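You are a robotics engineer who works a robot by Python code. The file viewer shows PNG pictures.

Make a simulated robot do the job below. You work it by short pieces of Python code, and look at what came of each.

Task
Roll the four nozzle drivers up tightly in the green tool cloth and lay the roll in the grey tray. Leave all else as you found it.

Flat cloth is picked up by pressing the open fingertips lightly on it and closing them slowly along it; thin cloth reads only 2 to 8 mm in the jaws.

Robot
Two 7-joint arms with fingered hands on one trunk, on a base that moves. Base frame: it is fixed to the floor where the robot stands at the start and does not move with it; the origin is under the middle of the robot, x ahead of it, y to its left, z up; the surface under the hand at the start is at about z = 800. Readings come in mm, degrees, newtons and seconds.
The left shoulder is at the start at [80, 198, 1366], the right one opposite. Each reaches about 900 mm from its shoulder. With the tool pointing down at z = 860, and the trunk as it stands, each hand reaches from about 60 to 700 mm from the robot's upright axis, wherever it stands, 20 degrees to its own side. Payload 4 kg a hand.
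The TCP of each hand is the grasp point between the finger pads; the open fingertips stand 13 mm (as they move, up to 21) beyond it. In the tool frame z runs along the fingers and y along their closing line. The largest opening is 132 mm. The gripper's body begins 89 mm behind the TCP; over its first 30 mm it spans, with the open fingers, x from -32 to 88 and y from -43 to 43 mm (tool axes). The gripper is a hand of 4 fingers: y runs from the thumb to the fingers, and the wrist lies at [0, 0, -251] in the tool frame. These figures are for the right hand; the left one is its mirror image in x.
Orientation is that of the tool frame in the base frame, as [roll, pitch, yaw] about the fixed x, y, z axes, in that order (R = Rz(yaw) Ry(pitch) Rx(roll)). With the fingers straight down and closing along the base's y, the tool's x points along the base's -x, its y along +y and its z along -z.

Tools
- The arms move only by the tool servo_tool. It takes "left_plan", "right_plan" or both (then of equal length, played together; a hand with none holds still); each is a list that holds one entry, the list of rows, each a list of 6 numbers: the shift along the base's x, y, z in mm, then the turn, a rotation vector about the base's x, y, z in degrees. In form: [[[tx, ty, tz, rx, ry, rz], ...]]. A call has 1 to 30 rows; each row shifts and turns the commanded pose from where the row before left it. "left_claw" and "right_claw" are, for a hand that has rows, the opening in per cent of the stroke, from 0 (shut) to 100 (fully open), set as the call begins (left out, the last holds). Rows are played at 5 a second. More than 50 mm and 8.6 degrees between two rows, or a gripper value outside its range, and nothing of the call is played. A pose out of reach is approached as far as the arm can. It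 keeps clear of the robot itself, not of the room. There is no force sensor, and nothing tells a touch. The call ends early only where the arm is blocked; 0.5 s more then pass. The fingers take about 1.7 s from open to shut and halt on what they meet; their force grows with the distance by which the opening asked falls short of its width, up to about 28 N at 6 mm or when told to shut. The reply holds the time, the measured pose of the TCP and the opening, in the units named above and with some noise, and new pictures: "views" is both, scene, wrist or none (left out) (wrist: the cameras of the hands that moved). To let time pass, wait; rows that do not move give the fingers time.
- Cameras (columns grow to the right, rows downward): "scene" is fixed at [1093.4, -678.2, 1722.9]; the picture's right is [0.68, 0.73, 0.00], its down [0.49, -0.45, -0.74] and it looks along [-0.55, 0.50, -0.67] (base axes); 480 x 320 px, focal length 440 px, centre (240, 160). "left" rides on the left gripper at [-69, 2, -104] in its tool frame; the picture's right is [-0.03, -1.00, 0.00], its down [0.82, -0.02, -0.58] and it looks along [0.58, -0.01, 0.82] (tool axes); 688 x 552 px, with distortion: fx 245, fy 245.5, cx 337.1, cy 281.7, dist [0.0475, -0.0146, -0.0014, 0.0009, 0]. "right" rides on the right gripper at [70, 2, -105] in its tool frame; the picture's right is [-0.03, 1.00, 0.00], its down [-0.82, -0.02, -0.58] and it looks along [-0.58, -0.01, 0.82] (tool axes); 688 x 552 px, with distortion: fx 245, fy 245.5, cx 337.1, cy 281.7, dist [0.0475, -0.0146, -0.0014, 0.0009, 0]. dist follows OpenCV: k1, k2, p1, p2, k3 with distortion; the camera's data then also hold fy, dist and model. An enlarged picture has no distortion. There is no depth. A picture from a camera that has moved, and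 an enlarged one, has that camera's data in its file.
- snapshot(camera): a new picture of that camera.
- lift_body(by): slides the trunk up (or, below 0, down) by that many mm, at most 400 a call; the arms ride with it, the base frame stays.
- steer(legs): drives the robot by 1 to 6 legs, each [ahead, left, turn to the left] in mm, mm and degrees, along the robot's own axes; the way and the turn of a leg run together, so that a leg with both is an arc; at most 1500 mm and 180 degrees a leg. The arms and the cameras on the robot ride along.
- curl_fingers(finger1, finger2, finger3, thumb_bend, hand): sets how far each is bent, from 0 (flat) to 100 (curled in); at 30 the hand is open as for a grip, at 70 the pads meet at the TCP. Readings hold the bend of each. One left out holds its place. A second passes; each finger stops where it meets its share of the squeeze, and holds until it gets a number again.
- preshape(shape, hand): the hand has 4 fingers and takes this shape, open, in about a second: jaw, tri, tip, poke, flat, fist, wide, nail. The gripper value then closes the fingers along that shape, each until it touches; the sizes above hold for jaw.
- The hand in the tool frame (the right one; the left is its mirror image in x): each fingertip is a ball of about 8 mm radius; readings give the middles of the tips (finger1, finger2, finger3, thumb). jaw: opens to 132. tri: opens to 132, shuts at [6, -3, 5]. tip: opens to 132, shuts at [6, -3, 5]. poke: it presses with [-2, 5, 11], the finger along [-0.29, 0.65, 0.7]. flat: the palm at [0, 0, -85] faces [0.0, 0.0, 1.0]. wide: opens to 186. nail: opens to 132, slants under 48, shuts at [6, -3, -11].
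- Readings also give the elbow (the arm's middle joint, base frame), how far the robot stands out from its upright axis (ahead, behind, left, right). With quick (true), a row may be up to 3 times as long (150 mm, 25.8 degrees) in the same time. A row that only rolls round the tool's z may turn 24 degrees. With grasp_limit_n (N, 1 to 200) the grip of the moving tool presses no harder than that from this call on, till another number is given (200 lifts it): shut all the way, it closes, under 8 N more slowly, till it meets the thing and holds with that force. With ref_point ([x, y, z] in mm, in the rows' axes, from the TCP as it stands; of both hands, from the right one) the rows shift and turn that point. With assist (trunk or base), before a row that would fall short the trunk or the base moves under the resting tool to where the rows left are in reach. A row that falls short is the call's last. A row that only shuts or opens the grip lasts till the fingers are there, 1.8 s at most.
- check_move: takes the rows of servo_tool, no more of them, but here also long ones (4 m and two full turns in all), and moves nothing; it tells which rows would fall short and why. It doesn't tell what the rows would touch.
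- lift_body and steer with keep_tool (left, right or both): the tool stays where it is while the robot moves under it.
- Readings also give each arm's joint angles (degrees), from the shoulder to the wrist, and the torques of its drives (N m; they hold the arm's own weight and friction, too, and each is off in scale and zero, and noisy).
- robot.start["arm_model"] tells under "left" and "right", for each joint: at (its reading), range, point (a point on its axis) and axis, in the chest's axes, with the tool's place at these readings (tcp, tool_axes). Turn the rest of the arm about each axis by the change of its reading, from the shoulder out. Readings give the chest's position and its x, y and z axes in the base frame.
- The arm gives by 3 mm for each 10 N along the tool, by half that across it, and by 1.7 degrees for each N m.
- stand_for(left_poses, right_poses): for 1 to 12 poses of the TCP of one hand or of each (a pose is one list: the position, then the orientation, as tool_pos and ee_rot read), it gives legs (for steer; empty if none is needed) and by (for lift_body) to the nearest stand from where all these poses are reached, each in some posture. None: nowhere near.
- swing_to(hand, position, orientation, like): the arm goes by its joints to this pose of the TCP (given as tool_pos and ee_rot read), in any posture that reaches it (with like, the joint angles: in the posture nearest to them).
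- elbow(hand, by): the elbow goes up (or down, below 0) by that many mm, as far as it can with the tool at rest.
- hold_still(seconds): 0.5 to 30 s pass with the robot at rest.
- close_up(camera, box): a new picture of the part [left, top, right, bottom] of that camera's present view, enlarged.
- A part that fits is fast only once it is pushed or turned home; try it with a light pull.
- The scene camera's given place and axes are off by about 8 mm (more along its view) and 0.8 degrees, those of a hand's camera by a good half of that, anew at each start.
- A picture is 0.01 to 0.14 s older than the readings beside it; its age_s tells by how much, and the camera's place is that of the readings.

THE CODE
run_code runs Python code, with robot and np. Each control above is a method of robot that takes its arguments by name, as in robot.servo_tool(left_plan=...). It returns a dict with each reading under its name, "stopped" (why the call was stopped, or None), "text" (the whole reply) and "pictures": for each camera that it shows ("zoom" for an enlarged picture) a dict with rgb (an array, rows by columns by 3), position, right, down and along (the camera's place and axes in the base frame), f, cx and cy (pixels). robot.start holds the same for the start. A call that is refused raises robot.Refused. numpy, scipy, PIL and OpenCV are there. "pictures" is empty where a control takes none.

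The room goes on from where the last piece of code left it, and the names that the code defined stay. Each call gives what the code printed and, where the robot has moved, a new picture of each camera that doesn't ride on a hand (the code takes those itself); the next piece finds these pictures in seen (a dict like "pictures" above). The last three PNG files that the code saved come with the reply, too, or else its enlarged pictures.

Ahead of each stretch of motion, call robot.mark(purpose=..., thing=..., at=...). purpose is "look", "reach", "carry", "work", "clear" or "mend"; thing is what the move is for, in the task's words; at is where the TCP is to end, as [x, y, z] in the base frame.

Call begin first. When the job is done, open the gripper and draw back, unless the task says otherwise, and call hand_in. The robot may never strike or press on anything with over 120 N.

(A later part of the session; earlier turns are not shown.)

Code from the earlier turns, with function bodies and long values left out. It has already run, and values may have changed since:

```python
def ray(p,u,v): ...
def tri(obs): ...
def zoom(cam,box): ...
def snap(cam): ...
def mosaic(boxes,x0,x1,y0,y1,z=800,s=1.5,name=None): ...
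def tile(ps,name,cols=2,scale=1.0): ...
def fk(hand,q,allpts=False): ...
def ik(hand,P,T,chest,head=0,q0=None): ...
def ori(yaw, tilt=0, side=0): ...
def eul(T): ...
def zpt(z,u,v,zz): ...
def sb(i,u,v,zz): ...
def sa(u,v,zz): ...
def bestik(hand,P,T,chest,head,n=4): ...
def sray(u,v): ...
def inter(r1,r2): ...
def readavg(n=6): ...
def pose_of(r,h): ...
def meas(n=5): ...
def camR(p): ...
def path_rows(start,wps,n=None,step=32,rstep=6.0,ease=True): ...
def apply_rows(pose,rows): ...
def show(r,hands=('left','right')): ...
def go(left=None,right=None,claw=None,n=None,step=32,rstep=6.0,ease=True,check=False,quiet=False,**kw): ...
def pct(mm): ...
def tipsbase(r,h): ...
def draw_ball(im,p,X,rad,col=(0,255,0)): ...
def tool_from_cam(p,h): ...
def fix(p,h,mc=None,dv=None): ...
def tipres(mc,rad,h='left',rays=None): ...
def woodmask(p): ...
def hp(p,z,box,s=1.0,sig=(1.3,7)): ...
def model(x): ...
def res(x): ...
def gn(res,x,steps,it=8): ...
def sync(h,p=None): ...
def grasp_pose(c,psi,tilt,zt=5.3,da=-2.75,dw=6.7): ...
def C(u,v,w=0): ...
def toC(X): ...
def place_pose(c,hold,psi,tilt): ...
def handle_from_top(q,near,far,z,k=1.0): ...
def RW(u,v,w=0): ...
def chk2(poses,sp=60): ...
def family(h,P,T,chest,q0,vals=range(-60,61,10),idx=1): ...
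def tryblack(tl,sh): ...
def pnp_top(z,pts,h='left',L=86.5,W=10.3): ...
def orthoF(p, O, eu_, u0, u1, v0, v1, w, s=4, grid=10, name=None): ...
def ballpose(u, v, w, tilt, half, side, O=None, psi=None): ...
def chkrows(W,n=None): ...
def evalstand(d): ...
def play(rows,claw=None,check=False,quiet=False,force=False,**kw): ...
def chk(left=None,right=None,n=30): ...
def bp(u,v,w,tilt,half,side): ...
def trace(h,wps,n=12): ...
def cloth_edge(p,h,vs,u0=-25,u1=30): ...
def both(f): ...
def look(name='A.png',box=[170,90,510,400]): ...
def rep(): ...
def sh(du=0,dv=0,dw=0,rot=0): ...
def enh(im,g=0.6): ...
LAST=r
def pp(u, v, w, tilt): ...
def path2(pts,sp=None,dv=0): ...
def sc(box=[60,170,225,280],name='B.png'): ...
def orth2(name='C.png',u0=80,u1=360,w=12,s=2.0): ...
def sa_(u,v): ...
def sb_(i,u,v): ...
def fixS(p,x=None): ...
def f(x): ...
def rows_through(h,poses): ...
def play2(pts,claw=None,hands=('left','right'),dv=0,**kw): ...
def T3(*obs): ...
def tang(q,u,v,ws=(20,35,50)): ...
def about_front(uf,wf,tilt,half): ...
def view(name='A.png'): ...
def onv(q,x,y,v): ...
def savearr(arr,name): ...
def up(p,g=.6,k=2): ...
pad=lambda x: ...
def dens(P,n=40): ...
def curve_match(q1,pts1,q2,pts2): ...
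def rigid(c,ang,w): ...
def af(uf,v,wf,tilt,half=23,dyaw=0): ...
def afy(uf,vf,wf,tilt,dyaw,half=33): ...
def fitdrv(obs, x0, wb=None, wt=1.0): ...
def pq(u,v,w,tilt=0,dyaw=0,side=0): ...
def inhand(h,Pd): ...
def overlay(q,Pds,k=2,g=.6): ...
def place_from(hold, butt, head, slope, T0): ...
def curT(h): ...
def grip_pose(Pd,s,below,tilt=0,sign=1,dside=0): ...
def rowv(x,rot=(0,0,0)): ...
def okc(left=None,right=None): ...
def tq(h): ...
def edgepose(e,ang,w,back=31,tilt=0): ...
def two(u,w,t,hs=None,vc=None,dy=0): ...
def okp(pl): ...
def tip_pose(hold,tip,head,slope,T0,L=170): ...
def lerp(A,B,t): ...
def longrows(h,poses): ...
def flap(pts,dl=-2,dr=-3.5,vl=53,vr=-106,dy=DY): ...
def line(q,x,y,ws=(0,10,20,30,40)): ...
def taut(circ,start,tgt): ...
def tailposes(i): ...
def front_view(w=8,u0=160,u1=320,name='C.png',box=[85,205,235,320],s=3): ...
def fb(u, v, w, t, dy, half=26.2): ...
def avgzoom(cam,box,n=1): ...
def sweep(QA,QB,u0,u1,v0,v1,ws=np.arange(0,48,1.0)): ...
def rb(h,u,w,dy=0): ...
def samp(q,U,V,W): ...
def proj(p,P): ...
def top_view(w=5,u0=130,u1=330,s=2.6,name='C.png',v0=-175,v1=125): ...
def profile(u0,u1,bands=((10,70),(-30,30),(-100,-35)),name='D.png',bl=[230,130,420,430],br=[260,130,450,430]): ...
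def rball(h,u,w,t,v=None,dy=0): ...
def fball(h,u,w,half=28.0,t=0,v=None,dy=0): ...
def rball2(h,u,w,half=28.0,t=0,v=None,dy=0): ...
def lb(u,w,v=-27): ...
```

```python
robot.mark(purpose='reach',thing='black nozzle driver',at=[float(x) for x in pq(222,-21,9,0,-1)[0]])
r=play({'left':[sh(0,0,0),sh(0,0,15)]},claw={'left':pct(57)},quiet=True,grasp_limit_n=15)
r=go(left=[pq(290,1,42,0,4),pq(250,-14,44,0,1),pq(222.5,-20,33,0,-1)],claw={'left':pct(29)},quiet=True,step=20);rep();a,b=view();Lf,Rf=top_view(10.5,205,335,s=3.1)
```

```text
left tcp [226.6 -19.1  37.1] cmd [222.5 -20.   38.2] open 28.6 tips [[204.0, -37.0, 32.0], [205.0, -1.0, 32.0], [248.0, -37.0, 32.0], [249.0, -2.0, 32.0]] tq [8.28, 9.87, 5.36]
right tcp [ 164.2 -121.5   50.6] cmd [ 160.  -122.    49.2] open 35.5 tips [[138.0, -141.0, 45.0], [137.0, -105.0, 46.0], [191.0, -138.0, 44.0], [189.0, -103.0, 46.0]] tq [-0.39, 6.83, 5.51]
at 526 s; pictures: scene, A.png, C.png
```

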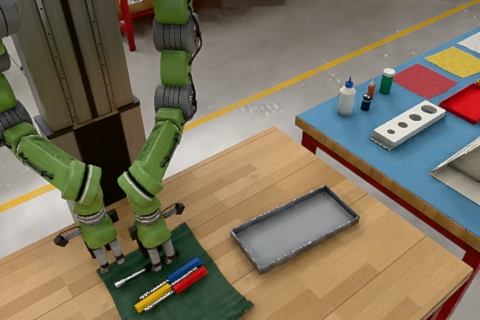

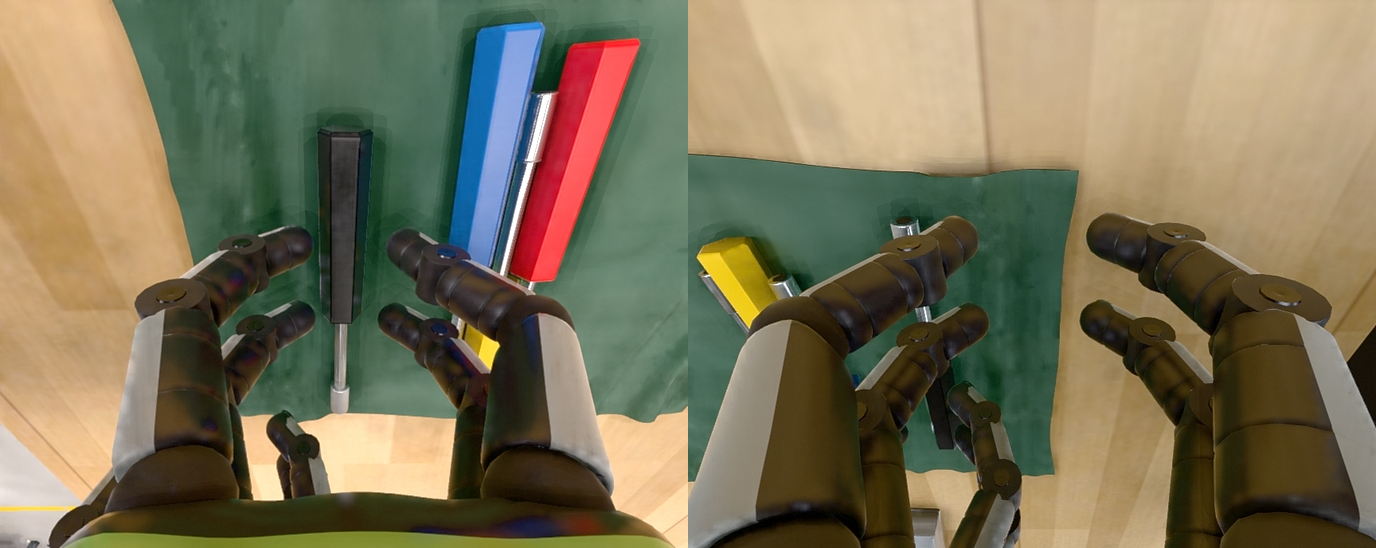

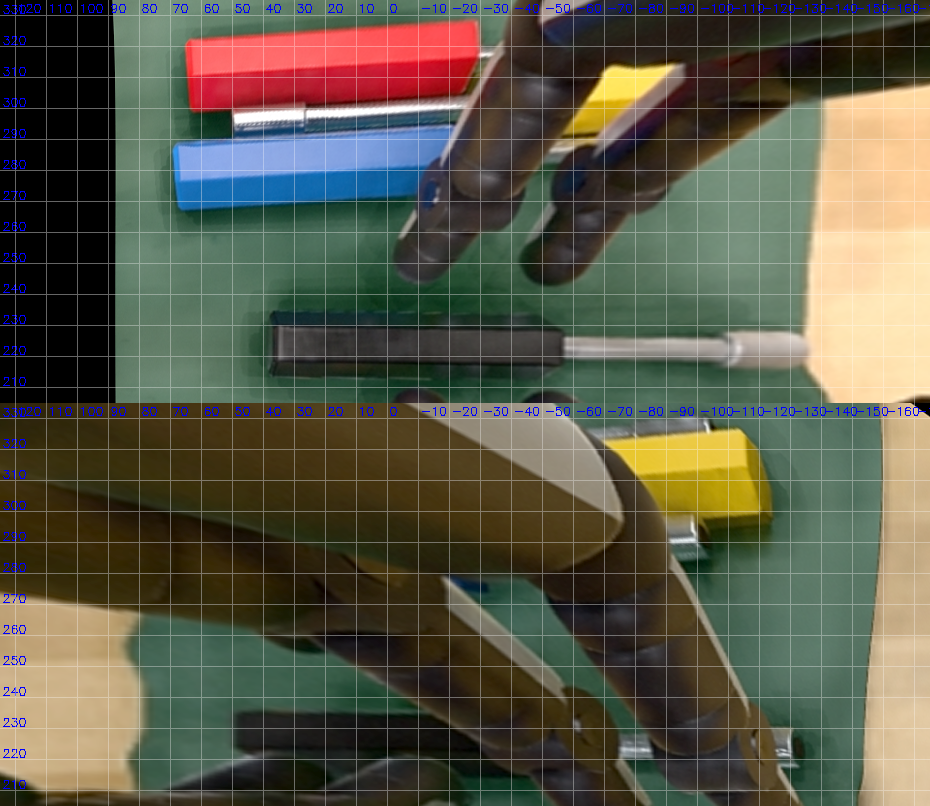

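```python
r=go(left=[pq(220.4,-22.5,8.5,0,-0.7)],n=3,quiet=True);rep()
r=play({'left':[[0]*6]*3},claw={'left':pct(12)},quiet=True,grasp_limit_n=15);rep()
robot.mark(purpose='carry',thing='black nozzle driver',at=[float(x) for x in pq(296,7,29,0,4.3)[0]])
r=play({'left':[sh(0,0,6),sh(0,0,13)]},quiet=True);rep()
if LAST['left_opening']>14:
    r=go(left=[pq(228,-19,41,0,0),pq(270,-2,46,0,3),pq(296,7,40,0,4.3)],quiet=True,step=20);rep()
a,b=view()
```

```text
left tcp [223.1 -22.5  13.8] cmd [220.4 -22.5  13.7] open 28.5 tips [[201.0, -41.0, 9.0], [201.0, -5.0, 9.0], [245.0, -41.0, 8.0], [246.0, -5.0, 9.0]] tq [6.45, 8.48, 4.79]
right tcp [ 163.9 -121.4   50.7] cmd [ 160.  -122.    49.2] open 35.5 tips [[138.0, -141.0, 45.0], [137.0, -105.0, 46.0], [190.0, -138.0, 44.0], [189.0, -103.0, 46.0]] tq [-0.14, 7.0, 4.98]
left tcp [222.8 -22.6  13.4] cmd [220.4 -22.5  13.7] open 16.8 tips [[207.0, -40.0, 8.0], [207.0, -4.0, 9.0], [238.0, -41.0, 8.0], [238.0, -4.0, 9.0]] tq [7.42, 8.68, 4.63]
right tcp [ 164.  -121.6   50.7] cmd [ 160.  -122.    49.2] open 35.5 tips [[138.0, -141.0, 45.0], [137.0, -105.0, 46.0], [191.0, -138.0, 44.0], [189.0, -103.0, 46.0]] tq [-0.31, 7.31, 5.67]
left tcp [221.9 -21.3  31.9] cmd [220.4 -22.5  32.7] open 16.5 tips [[206.0, -39.0, 26.0], [206.0, -3.0, 27.0], [237.0, -40.0, 27.0], [237.0, -3.0, 28.0]] tq [7.96, 10.63, 5.93]
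right tcp [ 164.1 -121.5   51.2] cmd [ 160.  -122.    49.2] open 35.5 tips [[138.0, -141.0, 46.0], [137.0, -105.0, 47.0], [191.0, -138.0, 45.0], [189.0, -103.0, 46.0]] tq [-0.54, 6.91, 5.0]
left tcp [299.    7.7  42.3] cmd [296.    7.   45.2] open 16.5 tips [[284.0, -11.0, 37.0], [282.0, 25.0, 38.0], [312.0, 27.0, 38.0], [315.0, -9.0, 39.0]] tq [9.23, 10.96, 6.32]
right tcp [ 164.4 -121.6   51. ] cmd [ 160.  -122.    49.2] open 35.5 tips [[139.0, -141.0, 46.0], [138.0, -105.0, 46.0], [191.0, -138.0, 44.0], [190.0, -103.0, 46.0]] tq [-0.39, 7.0, 5.53]
at 531 s; pictures: scene, A.png
```

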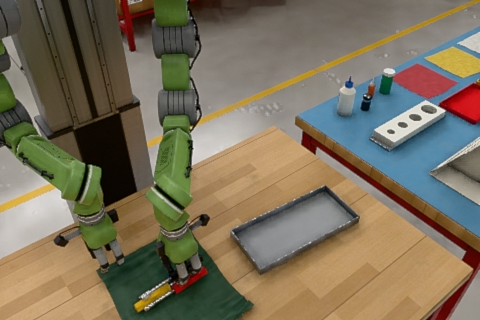

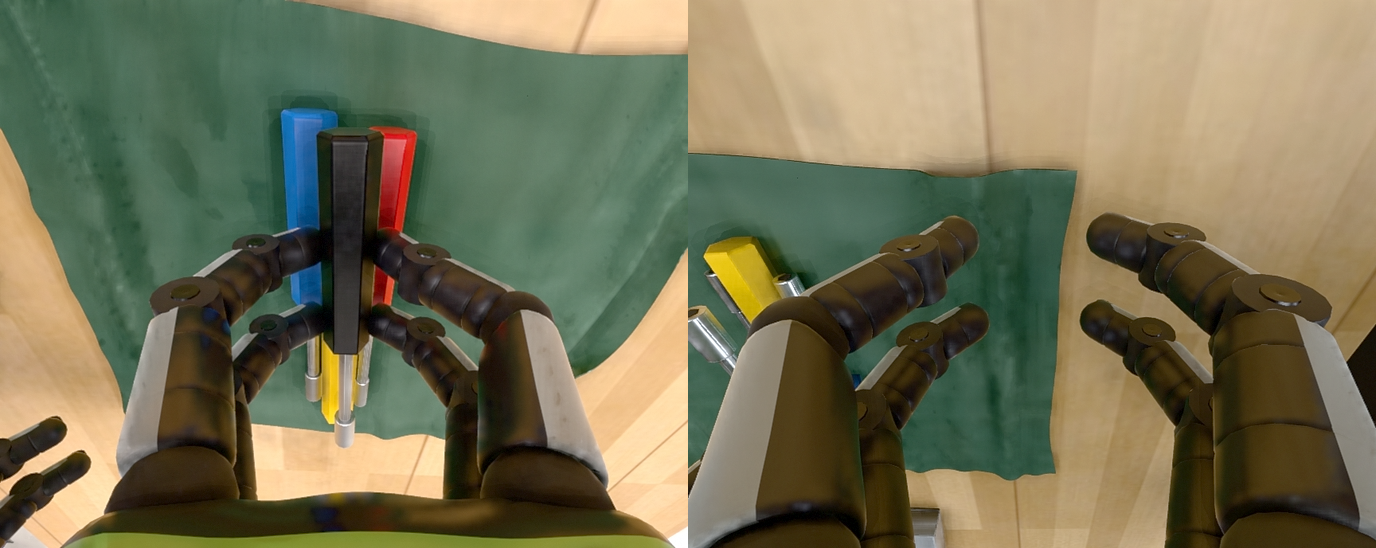

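```python
r=go(left=[pq(294.6,7,32,0,2.6)],n=3,quiet=True);rep()
r=play({'left':[sh(0,0,-0.6),[0]*6,[0]*6]},claw={'left':pct(23)},quiet=True);rep();a,b=view();z=sc([120,235,230,315])
```

```text
left tcp [297.7   6.9  37. ] cmd [294.6   7.   37.2] open 16.5 tips [[283.0, -12.0, 32.0], [281.0, 25.0, 32.0], [313.0, -10.0, 32.0], [311.0, 26.0, 33.0]] tq [10.45, 10.3, 5.54]
right tcp [ 164.5 -121.6   51. ] cmd [ 160.  -122.    49.2] open 35.5 tips [[139.0, -141.0, 46.0], [138.0, -105.0, 46.0], [191.0, -138.0, 44.0], [190.0, -103.0, 46.0]] tq [-0.79, 7.25, 5.39]
left tcp [297.9   7.1  36.5] cmd [294.6   7.   36.6] open 22.4 tips [[280.0, -11.0, 31.0], [278.0, 24.0, 31.0], [317.0, -10.0, 31.0], [315.0, 26.0, 33.0]] tq [9.88, 10.62, 5.54]
right tcp [ 164.4 -121.6   51. ] cmd [ 160.  -122.    49.2] open 35.5 tips [[139.0, -141.0, 46.0], [138.0, -105.0, 46.0], [191.0, -138.0, 44.0], [190.0, -103.0, 46.0]] tq [0.27, 6.9, 5.12]
at 534 s; pictures: scene, A.png, B.png
```

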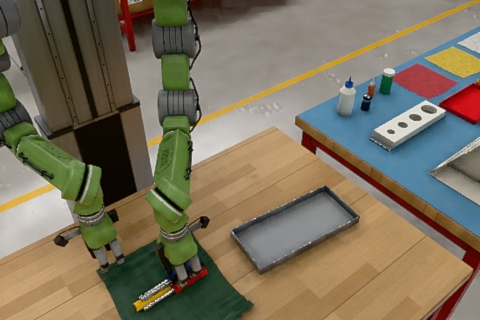

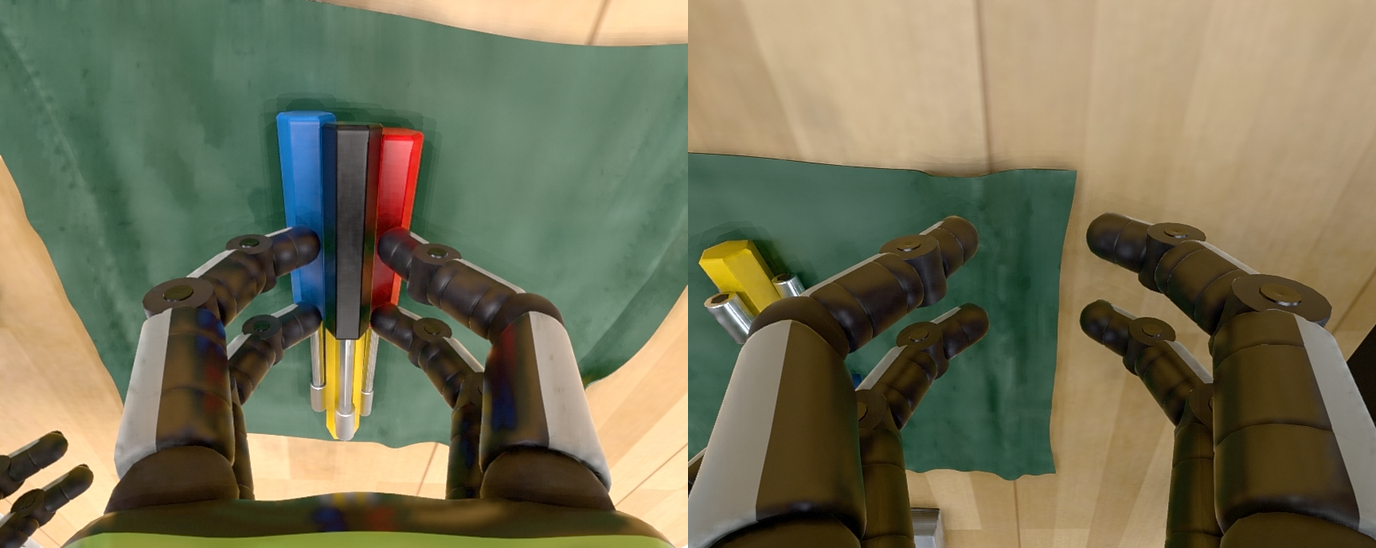

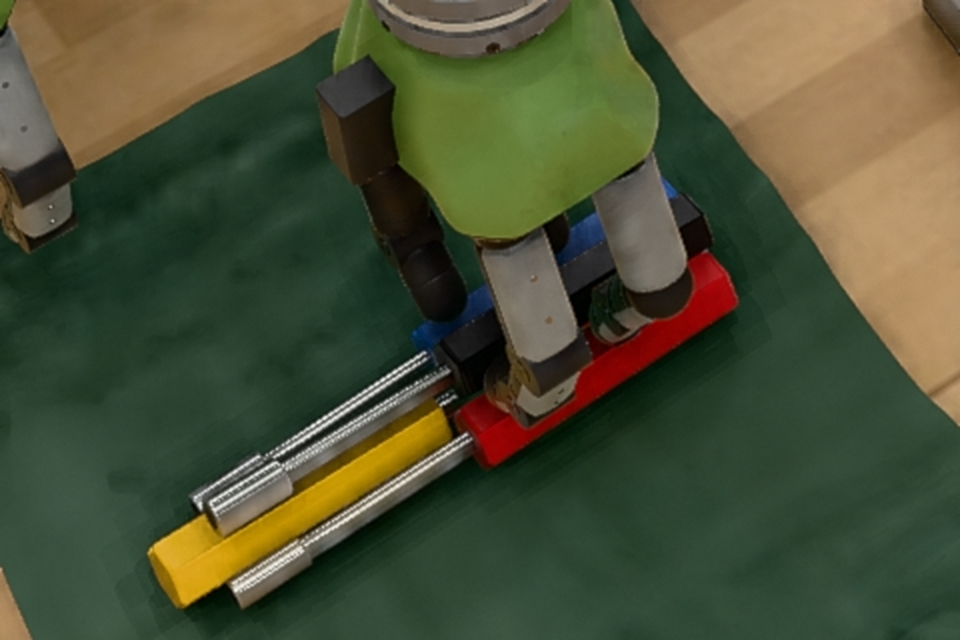

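```python
robot.mark(purpose='reach',thing='near edge of the green tool cloth',at=[float(x) for x in pq(180,-100,7,0,3)[0]])
r=go(left=[pq(294.6,7,48,0,2.6),pq(275,18,64,0,3),pq(215,42,60,0,3),pq(174,47,40,0,3)],right=[pq(160,-121,44,0,2),pq(163,-118,44,0,2.3),pq(172,-108,42,0,2.7),pq(179,-100,38,0,3)],claw={'left':pct(38),'right':pct(39)},quiet=True,step=28);rep()
Lf,Rf,S=front_view(1,125,335,s=2.6,box=[85,205,235,320])
```

```text
left tcp [175.4  49.1  45.4] cmd [174.   47.   45.2] open 37.5 tips [[149.0, 30.0, 41.0], [148.0, 65.0, 40.0], [203.0, 32.0, 40.0], [202.0, 68.0, 41.0]] tq [4.82, 8.97, 5.29]
right tcp [180.7 -99.7  46.4] cmd [ 179.  -100.    43.2] open 37.0 tips [[155.0, -118.0, 42.0], [153.0, -83.0, 41.0], [208.0, -116.0, 40.0], [207.0, -82.0, 42.0]] tq [0.62, 7.52, 5.13]
at 536 s; pictures: scene, C.png
```

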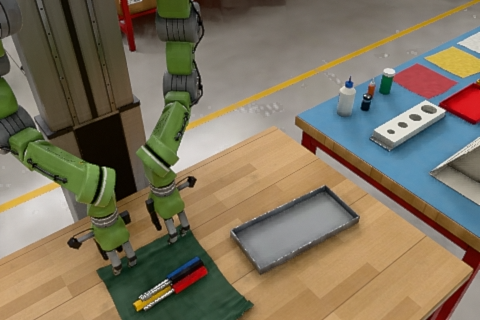

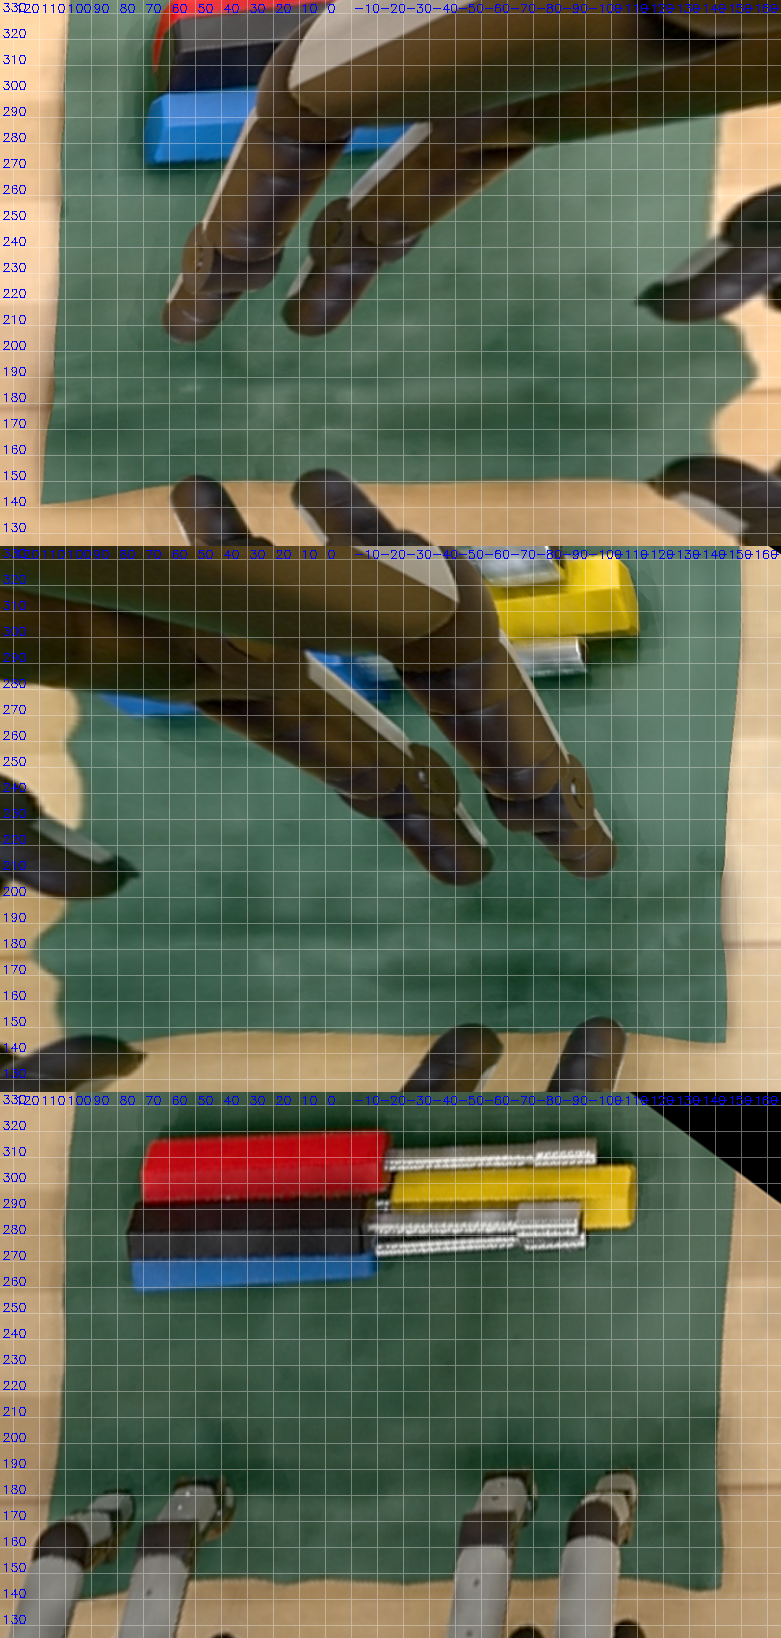

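```python
r=go(left=[pq(178,47,20,0,3),pq(178,47,7,0,3)],right=[pq(177.3,-100,19,0,1),pq(177,-100,6.3,0,0.5)],n=4,quiet=True);rep()
robot.mark(purpose='work',thing='green tool cloth: fold the near edge over the drivers',at=[float(x) for x in pq(345,-100,32,28,4)[0]])
rows=[sh(6),sh(5),sh(4),sh(2),sh(0),sh(0)]
r=play({'left':rows,'right':rows},claw={'left':0,'right':0},quiet=True,grasp_limit_n=14);rep();a,b=view()
def tautF(circ,start,tgt): return taut([(-u,w,r_) for u,w,r_ in circ],(-start[0],start[1]),(-tgt[0],tgt[1]))
CL=[(279.5,11,11.5),(295.5,24,11.5),(311.5,11,11.5)];CR=[(288,11,7),(303,28,7),(321,11,6),(305,11,11.5)]
FL=[(198,14),(203,32),(215,52),(233,68),(256,77),(280,77),(300,69),(314,57),(322,44),(324,37)]
FR=[(198,14),(203,34),(215,56),(235,74),(261,85),(288,86),(312,77),(329,62),(339,46),(341,37)]
for p,q in zip(FL,FR): print(p,round(tautF(CL,(279.5,0),p),1),q,round(tautF(CR,(288,0),q),1))
```

```text
left tcp [179.8  47.6  15.5] cmd [178.   47.   12.2] open 38.0 tips [[154.0, 28.0, 11.0], [152.0, 64.0, 11.0], [208.0, 30.0, 10.0], [206.0, 67.0, 11.0]] tq [3.71, 6.83, 4.09]
right tcp [179.2 -98.5  14.9] cmd [ 177.  -100.    11.5] open 37.1 tips [[153.0, -116.0, 11.0], [152.0, -81.0, 10.0], [206.0, -116.0, 9.0], [206.0, -82.0, 10.0]] tq [-0.32, 6.35, 4.75]
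left tcp [197.5  47.1  15.1] cmd [195.   47.   12.2] open 0.2 tips [[185.0, 65.0, 9.0], [188.0, 29.0, 10.0], [203.0, 66.0, 9.0], [205.0, 30.0, 10.0]] tq [2.89, 6.36, 3.36]
right tcp [197.4 -99.4  16.1] cmd [ 194.  -100.    11.5] open 0.0 tips [[185.0, -118.0, 11.0], [189.0, -82.0, 11.0], [202.0, -117.0, 11.0], [205.0, -82.0, 11.0]] tq [-0.72, 5.91, 3.95]
(198, 14) 82.7 (198, 14) 91.1
(203, 32) 83.2 (203, 34) 91.5
(215, 52) 83.7 (215, 56) 92.0
(233, 68) 84.6 (235, 74) 91.0
(256, 77) 85.1 (261, 85) 89.9
(280, 77) 85.1 (288, 86) 88.6
(300, 69) 84.5 (312, 77) 86.3
(314, 57) 84.1 (329, 62) 83.9
(322, 44) 84.5 (339, 46) 84.6
(324, 37) 85.2 (341, 37) 85.0
at 540 s; pictures: scene, A.png
```

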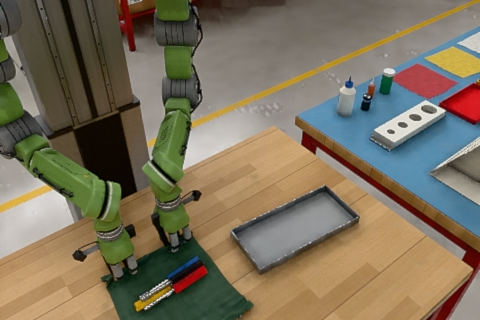

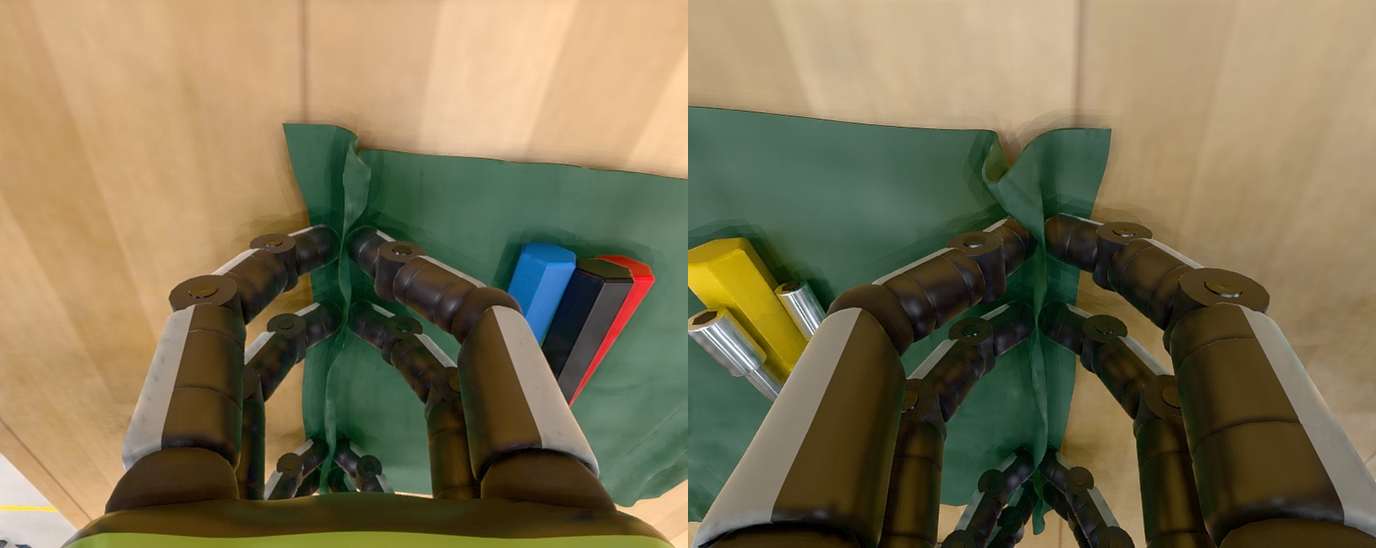

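```python
print(FL,FR,CL,CR)
rep()
view()
```

```text
[(198, 14), (203, 32), (215, 52), (233, 68), (256, 77), (280, 77), (300, 69), (314, 57), (322, 44), (324, 37)] [(198, 14), (203, 34), (215, 56), (235, 74), (261, 85), (288, 86), (312, 77), (329, 62), (339, 46), (341, 37)] [(279.5, 11, 11.5), (295.5, 24, 11.5), (311.5, 11, 11.5)] [(288, 11, 7), (303, 28, 7), (321, 11, 6), (305, 11, 11.5)]
left tcp [197.5  47.1  15.1] cmd [195.   47.   12.2] open 0.2 tips [[185.0, 65.0, 9.0], [188.0, 29.0, 10.0], [203.0, 66.0, 9.0], [205.0, 30.0, 10.0]] tq [2.89, 6.36, 3.36]
right tcp [197.4 -99.4  16.1] cmd [ 194.  -100.    11.5] open 0.0 tips [[185.0, -118.0, 11.0], [189.0, -82.0, 11.0], [202.0, -117.0, 11.0], [205.0, -82.0, 11.0]] tq [-0.72, 5.91, 3.95]
at 540 s; pictures: A.png
```

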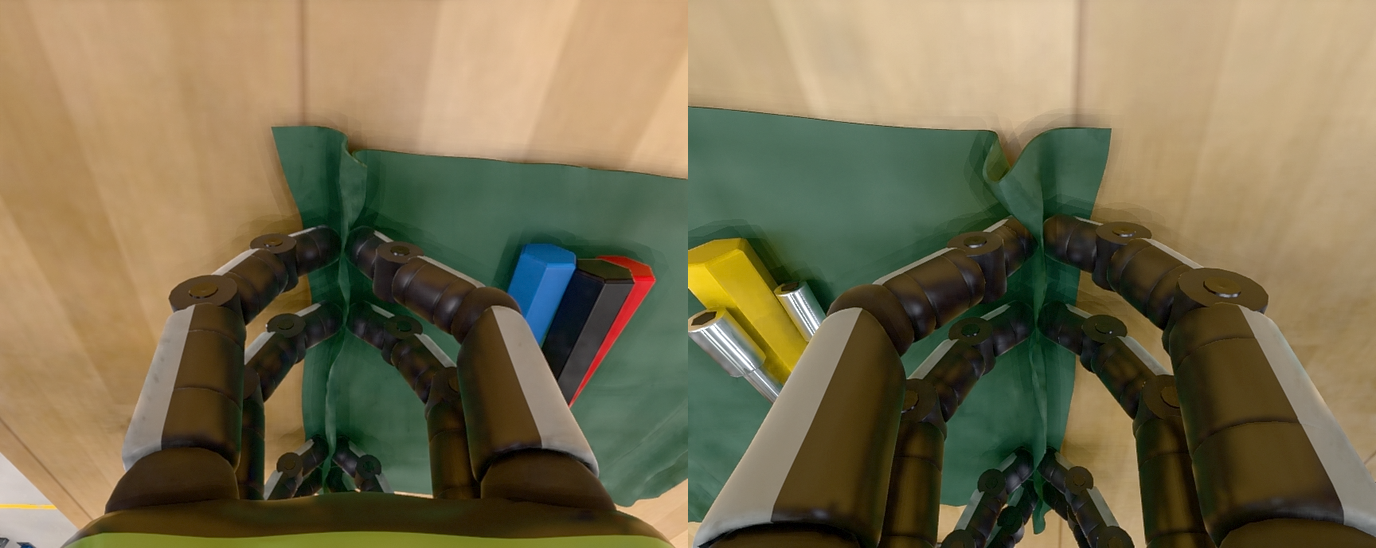

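```python
sc([85,205,235,320])
for p,q in zip(FL,FR): print(p,q,round(tautF(CL,(279.5,0),p),1),round(tautF(CR,(288,0),q),1))
```

```text
(198, 14) (198, 14) 82.7 91.1
(203, 32) (203, 34) 83.2 91.5
(215, 52) (215, 56) 83.7 92.0
(233, 68) (235, 74) 84.6 91.0
(256, 77) (261, 85) 85.1 89.9
(280, 77) (288, 86) 85.1 88.6
(300, 69) (312, 77) 84.5 86.3
(314, 57) (329, 62) 84.1 83.9
(322, 44) (339, 46) 84.5 84.6
(324, 37) (341, 37) 85.2 85.0
at 540 s; pictures: B.png
```

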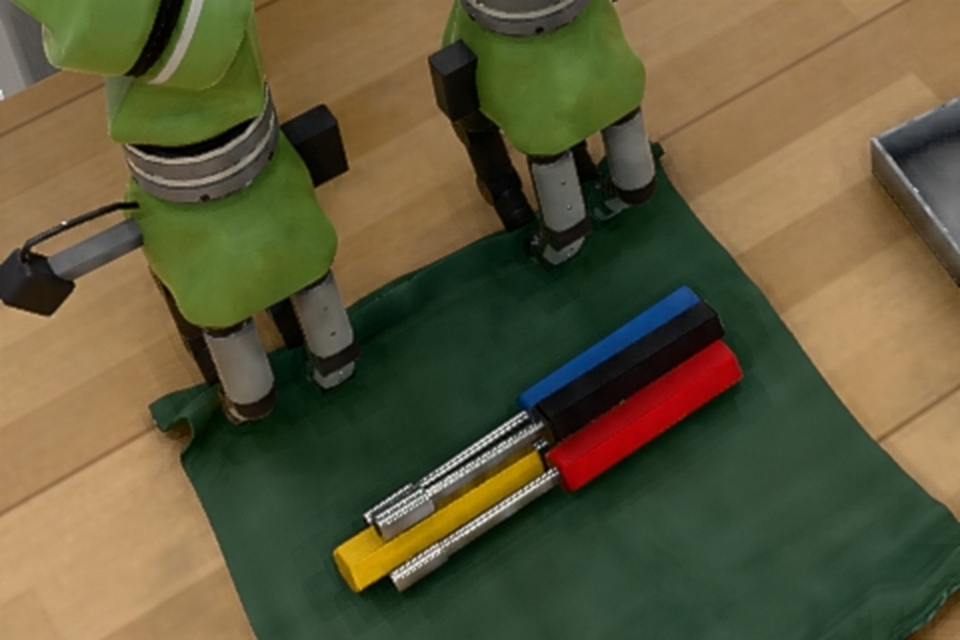

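```python
FR2=[(198,14),(203,34),(215,56),(235,75),(261,86),(288,87),(312,79),(330,65),(340,48),(343,38)]
tl=[0,2,6,11,16,20,24,27,28,28]
def fl(i,p=None,t=None):
    u,w=p or FL[i]; return pq(u-2,47+0.06*(u-198),w,tl[i] if t is None else t,3+1.0*i/9)
def fr(i,p=None,t=None):
    u,w=p or FR2[i]; return pq(u-3.5,-100+0.06*(u-198),w-1.5,tl[i] if t is None else t,0.5+3.5*i/9)
print([round(tautF(CR,(288,0),q),1) for q in FR2])
print(okc(left=[fl(i) for i in range(10)],right=[fr(i) for i in range(10)]))
robot.mark(purpose='work',thing='green tool cloth',at=[float(x) for x in fl(9)[0]])
go(left=[fl(i) for i in range(7)],right=[fr(i) for i in range(7)],step=20,quiet=True)
rep();view();sc([85,185,235,300])
```

```text
[np.float64(91.1), np.float64(91.5), np.float64(92.0), np.float64(91.9), np.float64(90.9), np.float64(89.6), np.float64(88.1), np.float64(86.7), np.float64(86.2), np.float64(87.1)]
ok
left tcp [302.7  52.1  73.4] cmd [300.1  53.3  73.8] open 0.2 tips [[293.0, 33.0, 71.0], [290.0, 70.0, 72.0], [305.0, 70.0, 67.0], [308.0, 35.0, 65.0]] tq [12.46, 11.53, 5.36]
right tcp [313.2 -94.7  84. ] cmd [310.6 -93.1  82.3] open 0.0 tips [[302.0, -113.0, 84.0], [302.0, -78.0, 82.0], [316.0, -112.0, 77.0], [315.0, -76.0, 77.0]] tq [11.79, 12.06, 5.13]
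at 545 s; pictures: scene, A.png, B.png
```

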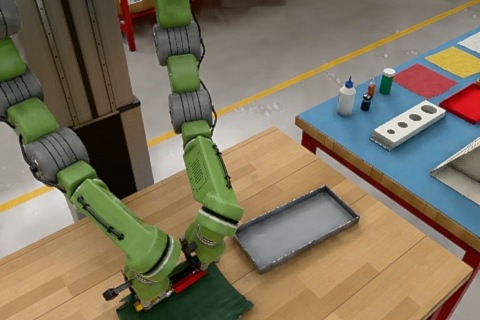

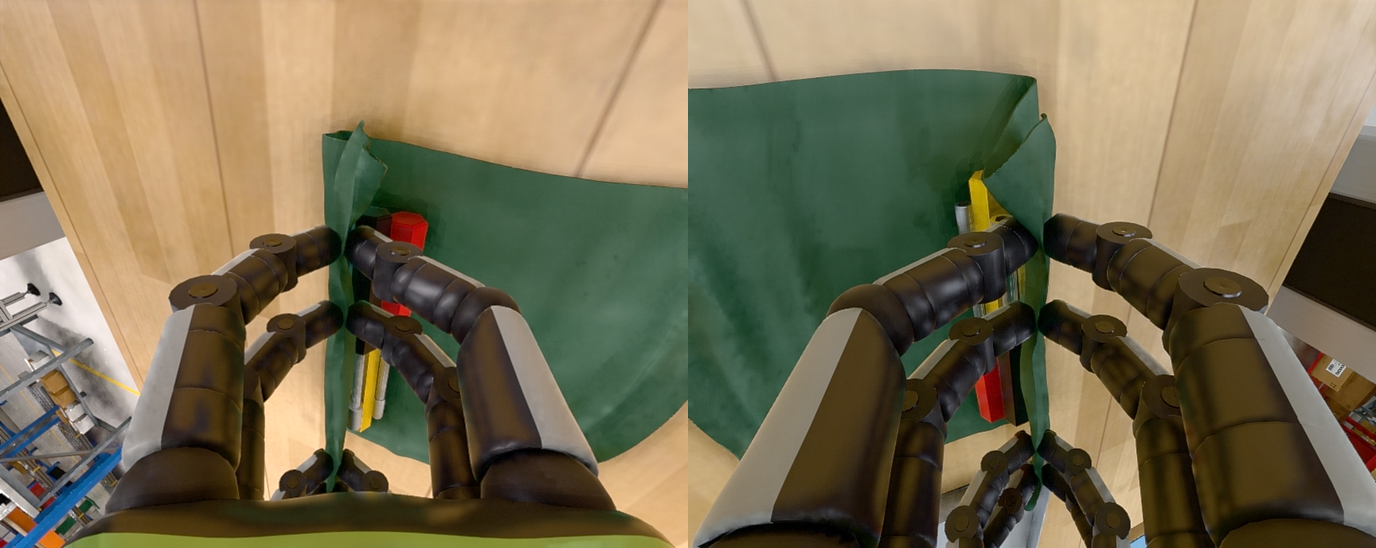

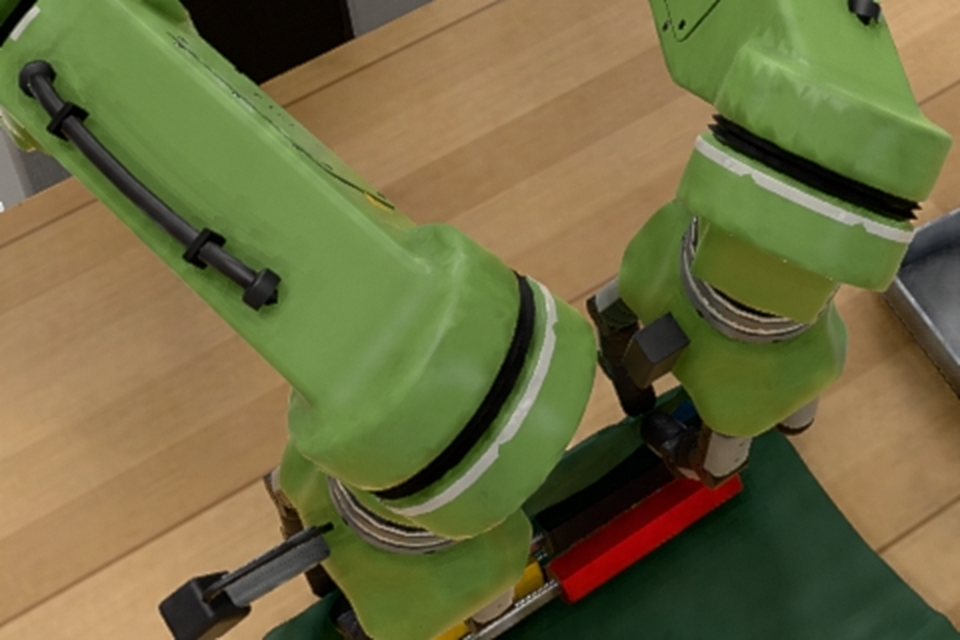

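```python
go(left=[fl(i) for i in range(7,10)],right=[fr(i) for i in range(7,10)],step=12,quiet=True)
rep();view();sc([85,205,235,320])
```

```text
left tcp [326.1  54.9  41.6] cmd [324.4  54.7  41.6] open 0.2 tips [[313.0, 72.0, 41.0], [317.0, 36.0, 40.0], [331.0, 37.0, 33.0], [328.0, 73.0, 35.0]] tq [15.49, 11.33, 4.32]
right tcp [346.  -91.4  41.8] cmd [341.9 -91.1  41.1] open 0.0 tips [[334.0, -75.0, 41.0], [336.0, -110.0, 43.0], [348.0, -109.0, 35.0], [347.0, -73.0, 34.0]] tq [15.36, 11.58, 4.29]
at 551 s; pictures: scene, A.png, B.png
```

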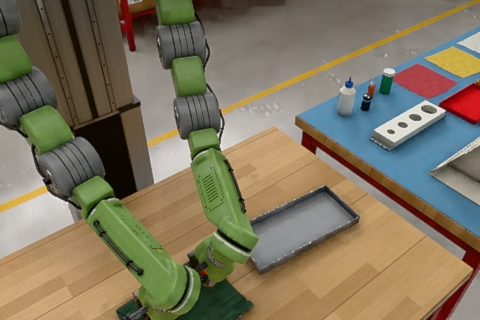

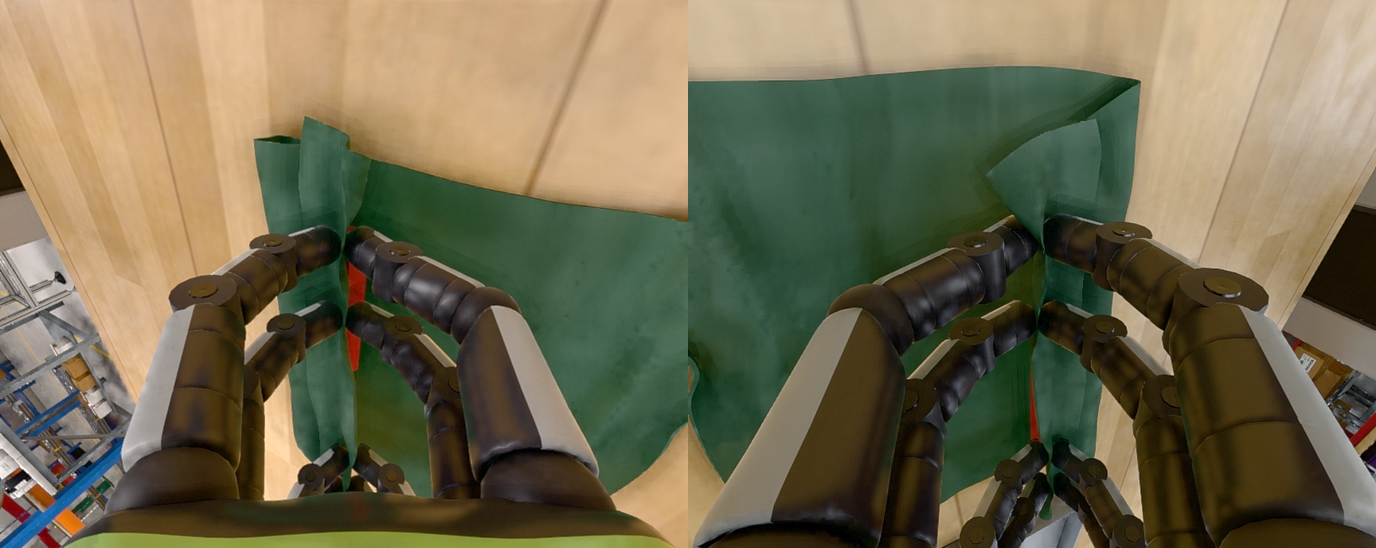

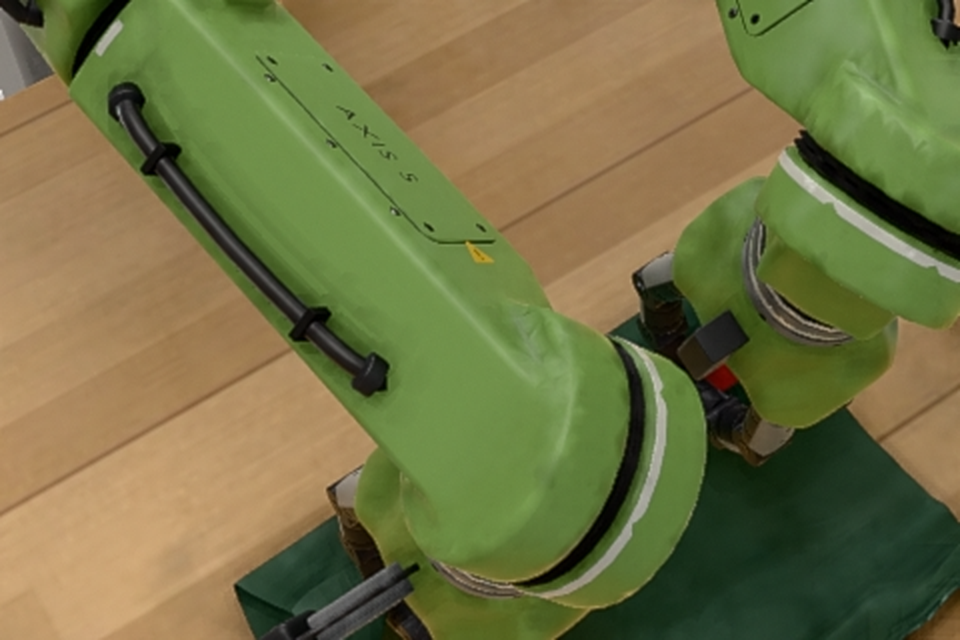

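```python
Lf,Rf=top_view(w=14,u0=230,u1=370,s=3.5)
```

```text
at 551 s; pictures: C.png
```

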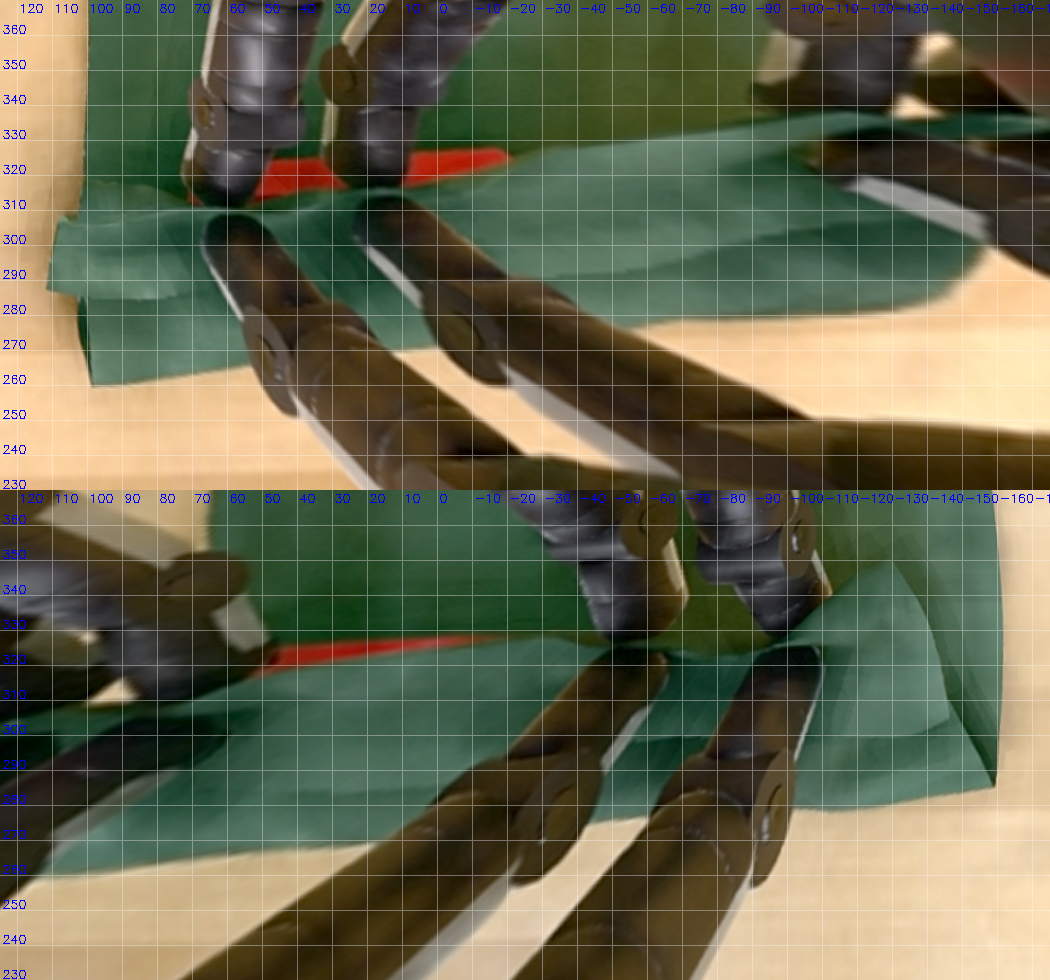

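```python
robot.mark(purpose='clear',thing='green tool cloth',at=[float(x) for x in pq(360,57,36,10,4)[0]])
play({'left':[sh(0),sh(0.5)],'right':[sh(0),sh(0.5)]},claw={'left':pct(11),'right':pct(11)},quiet=True)
go(left=[pq(336,55.5,34,22,4),pq(360,57,34,12,3)],right=[pq(353,-90.5,33,22,4),pq(377,-89,33,12,3)],step=12,quiet=True)
robot.mark(purpose='reach',thing='far edge of the green tool cloth',at=[float(x) for x in pq(450,55,40,0,0)[0]])
go(left=[pq(390,57,48,4,2),pq(425,56,58,0,1)],right=[pq(400,-89,48,4,2),pq(428,-90,58,0,1)],claw={'left':pct(37),'right':pct(37)},step=25,quiet=True)
rep();view();sc([105,215,255,330-10])
Lf,Rf=top_view(w=2,u0=250,u1=510,s=2.4)
```

```text
left tcp [427.   56.7  64.1] cmd [425.   56.   63.2] open 37.7 tips [[401.0, 38.0, 60.0], [400.0, 74.0, 59.0], [454.0, 40.0, 60.0], [454.0, 75.0, 59.0]] tq [14.85, 12.16, 5.7]
right tcp [432.7 -90.   66.3] cmd [428.  -90.   63.2] open 37.7 tips [[407.0, -109.0, 61.0], [407.0, -72.0, 61.0], [460.0, -108.0, 61.0], [460.0, -71.0, 61.0]] tq [13.18, 12.91, 5.58]
at 556 s; pictures: scene, A.png, B.png, C.png
```

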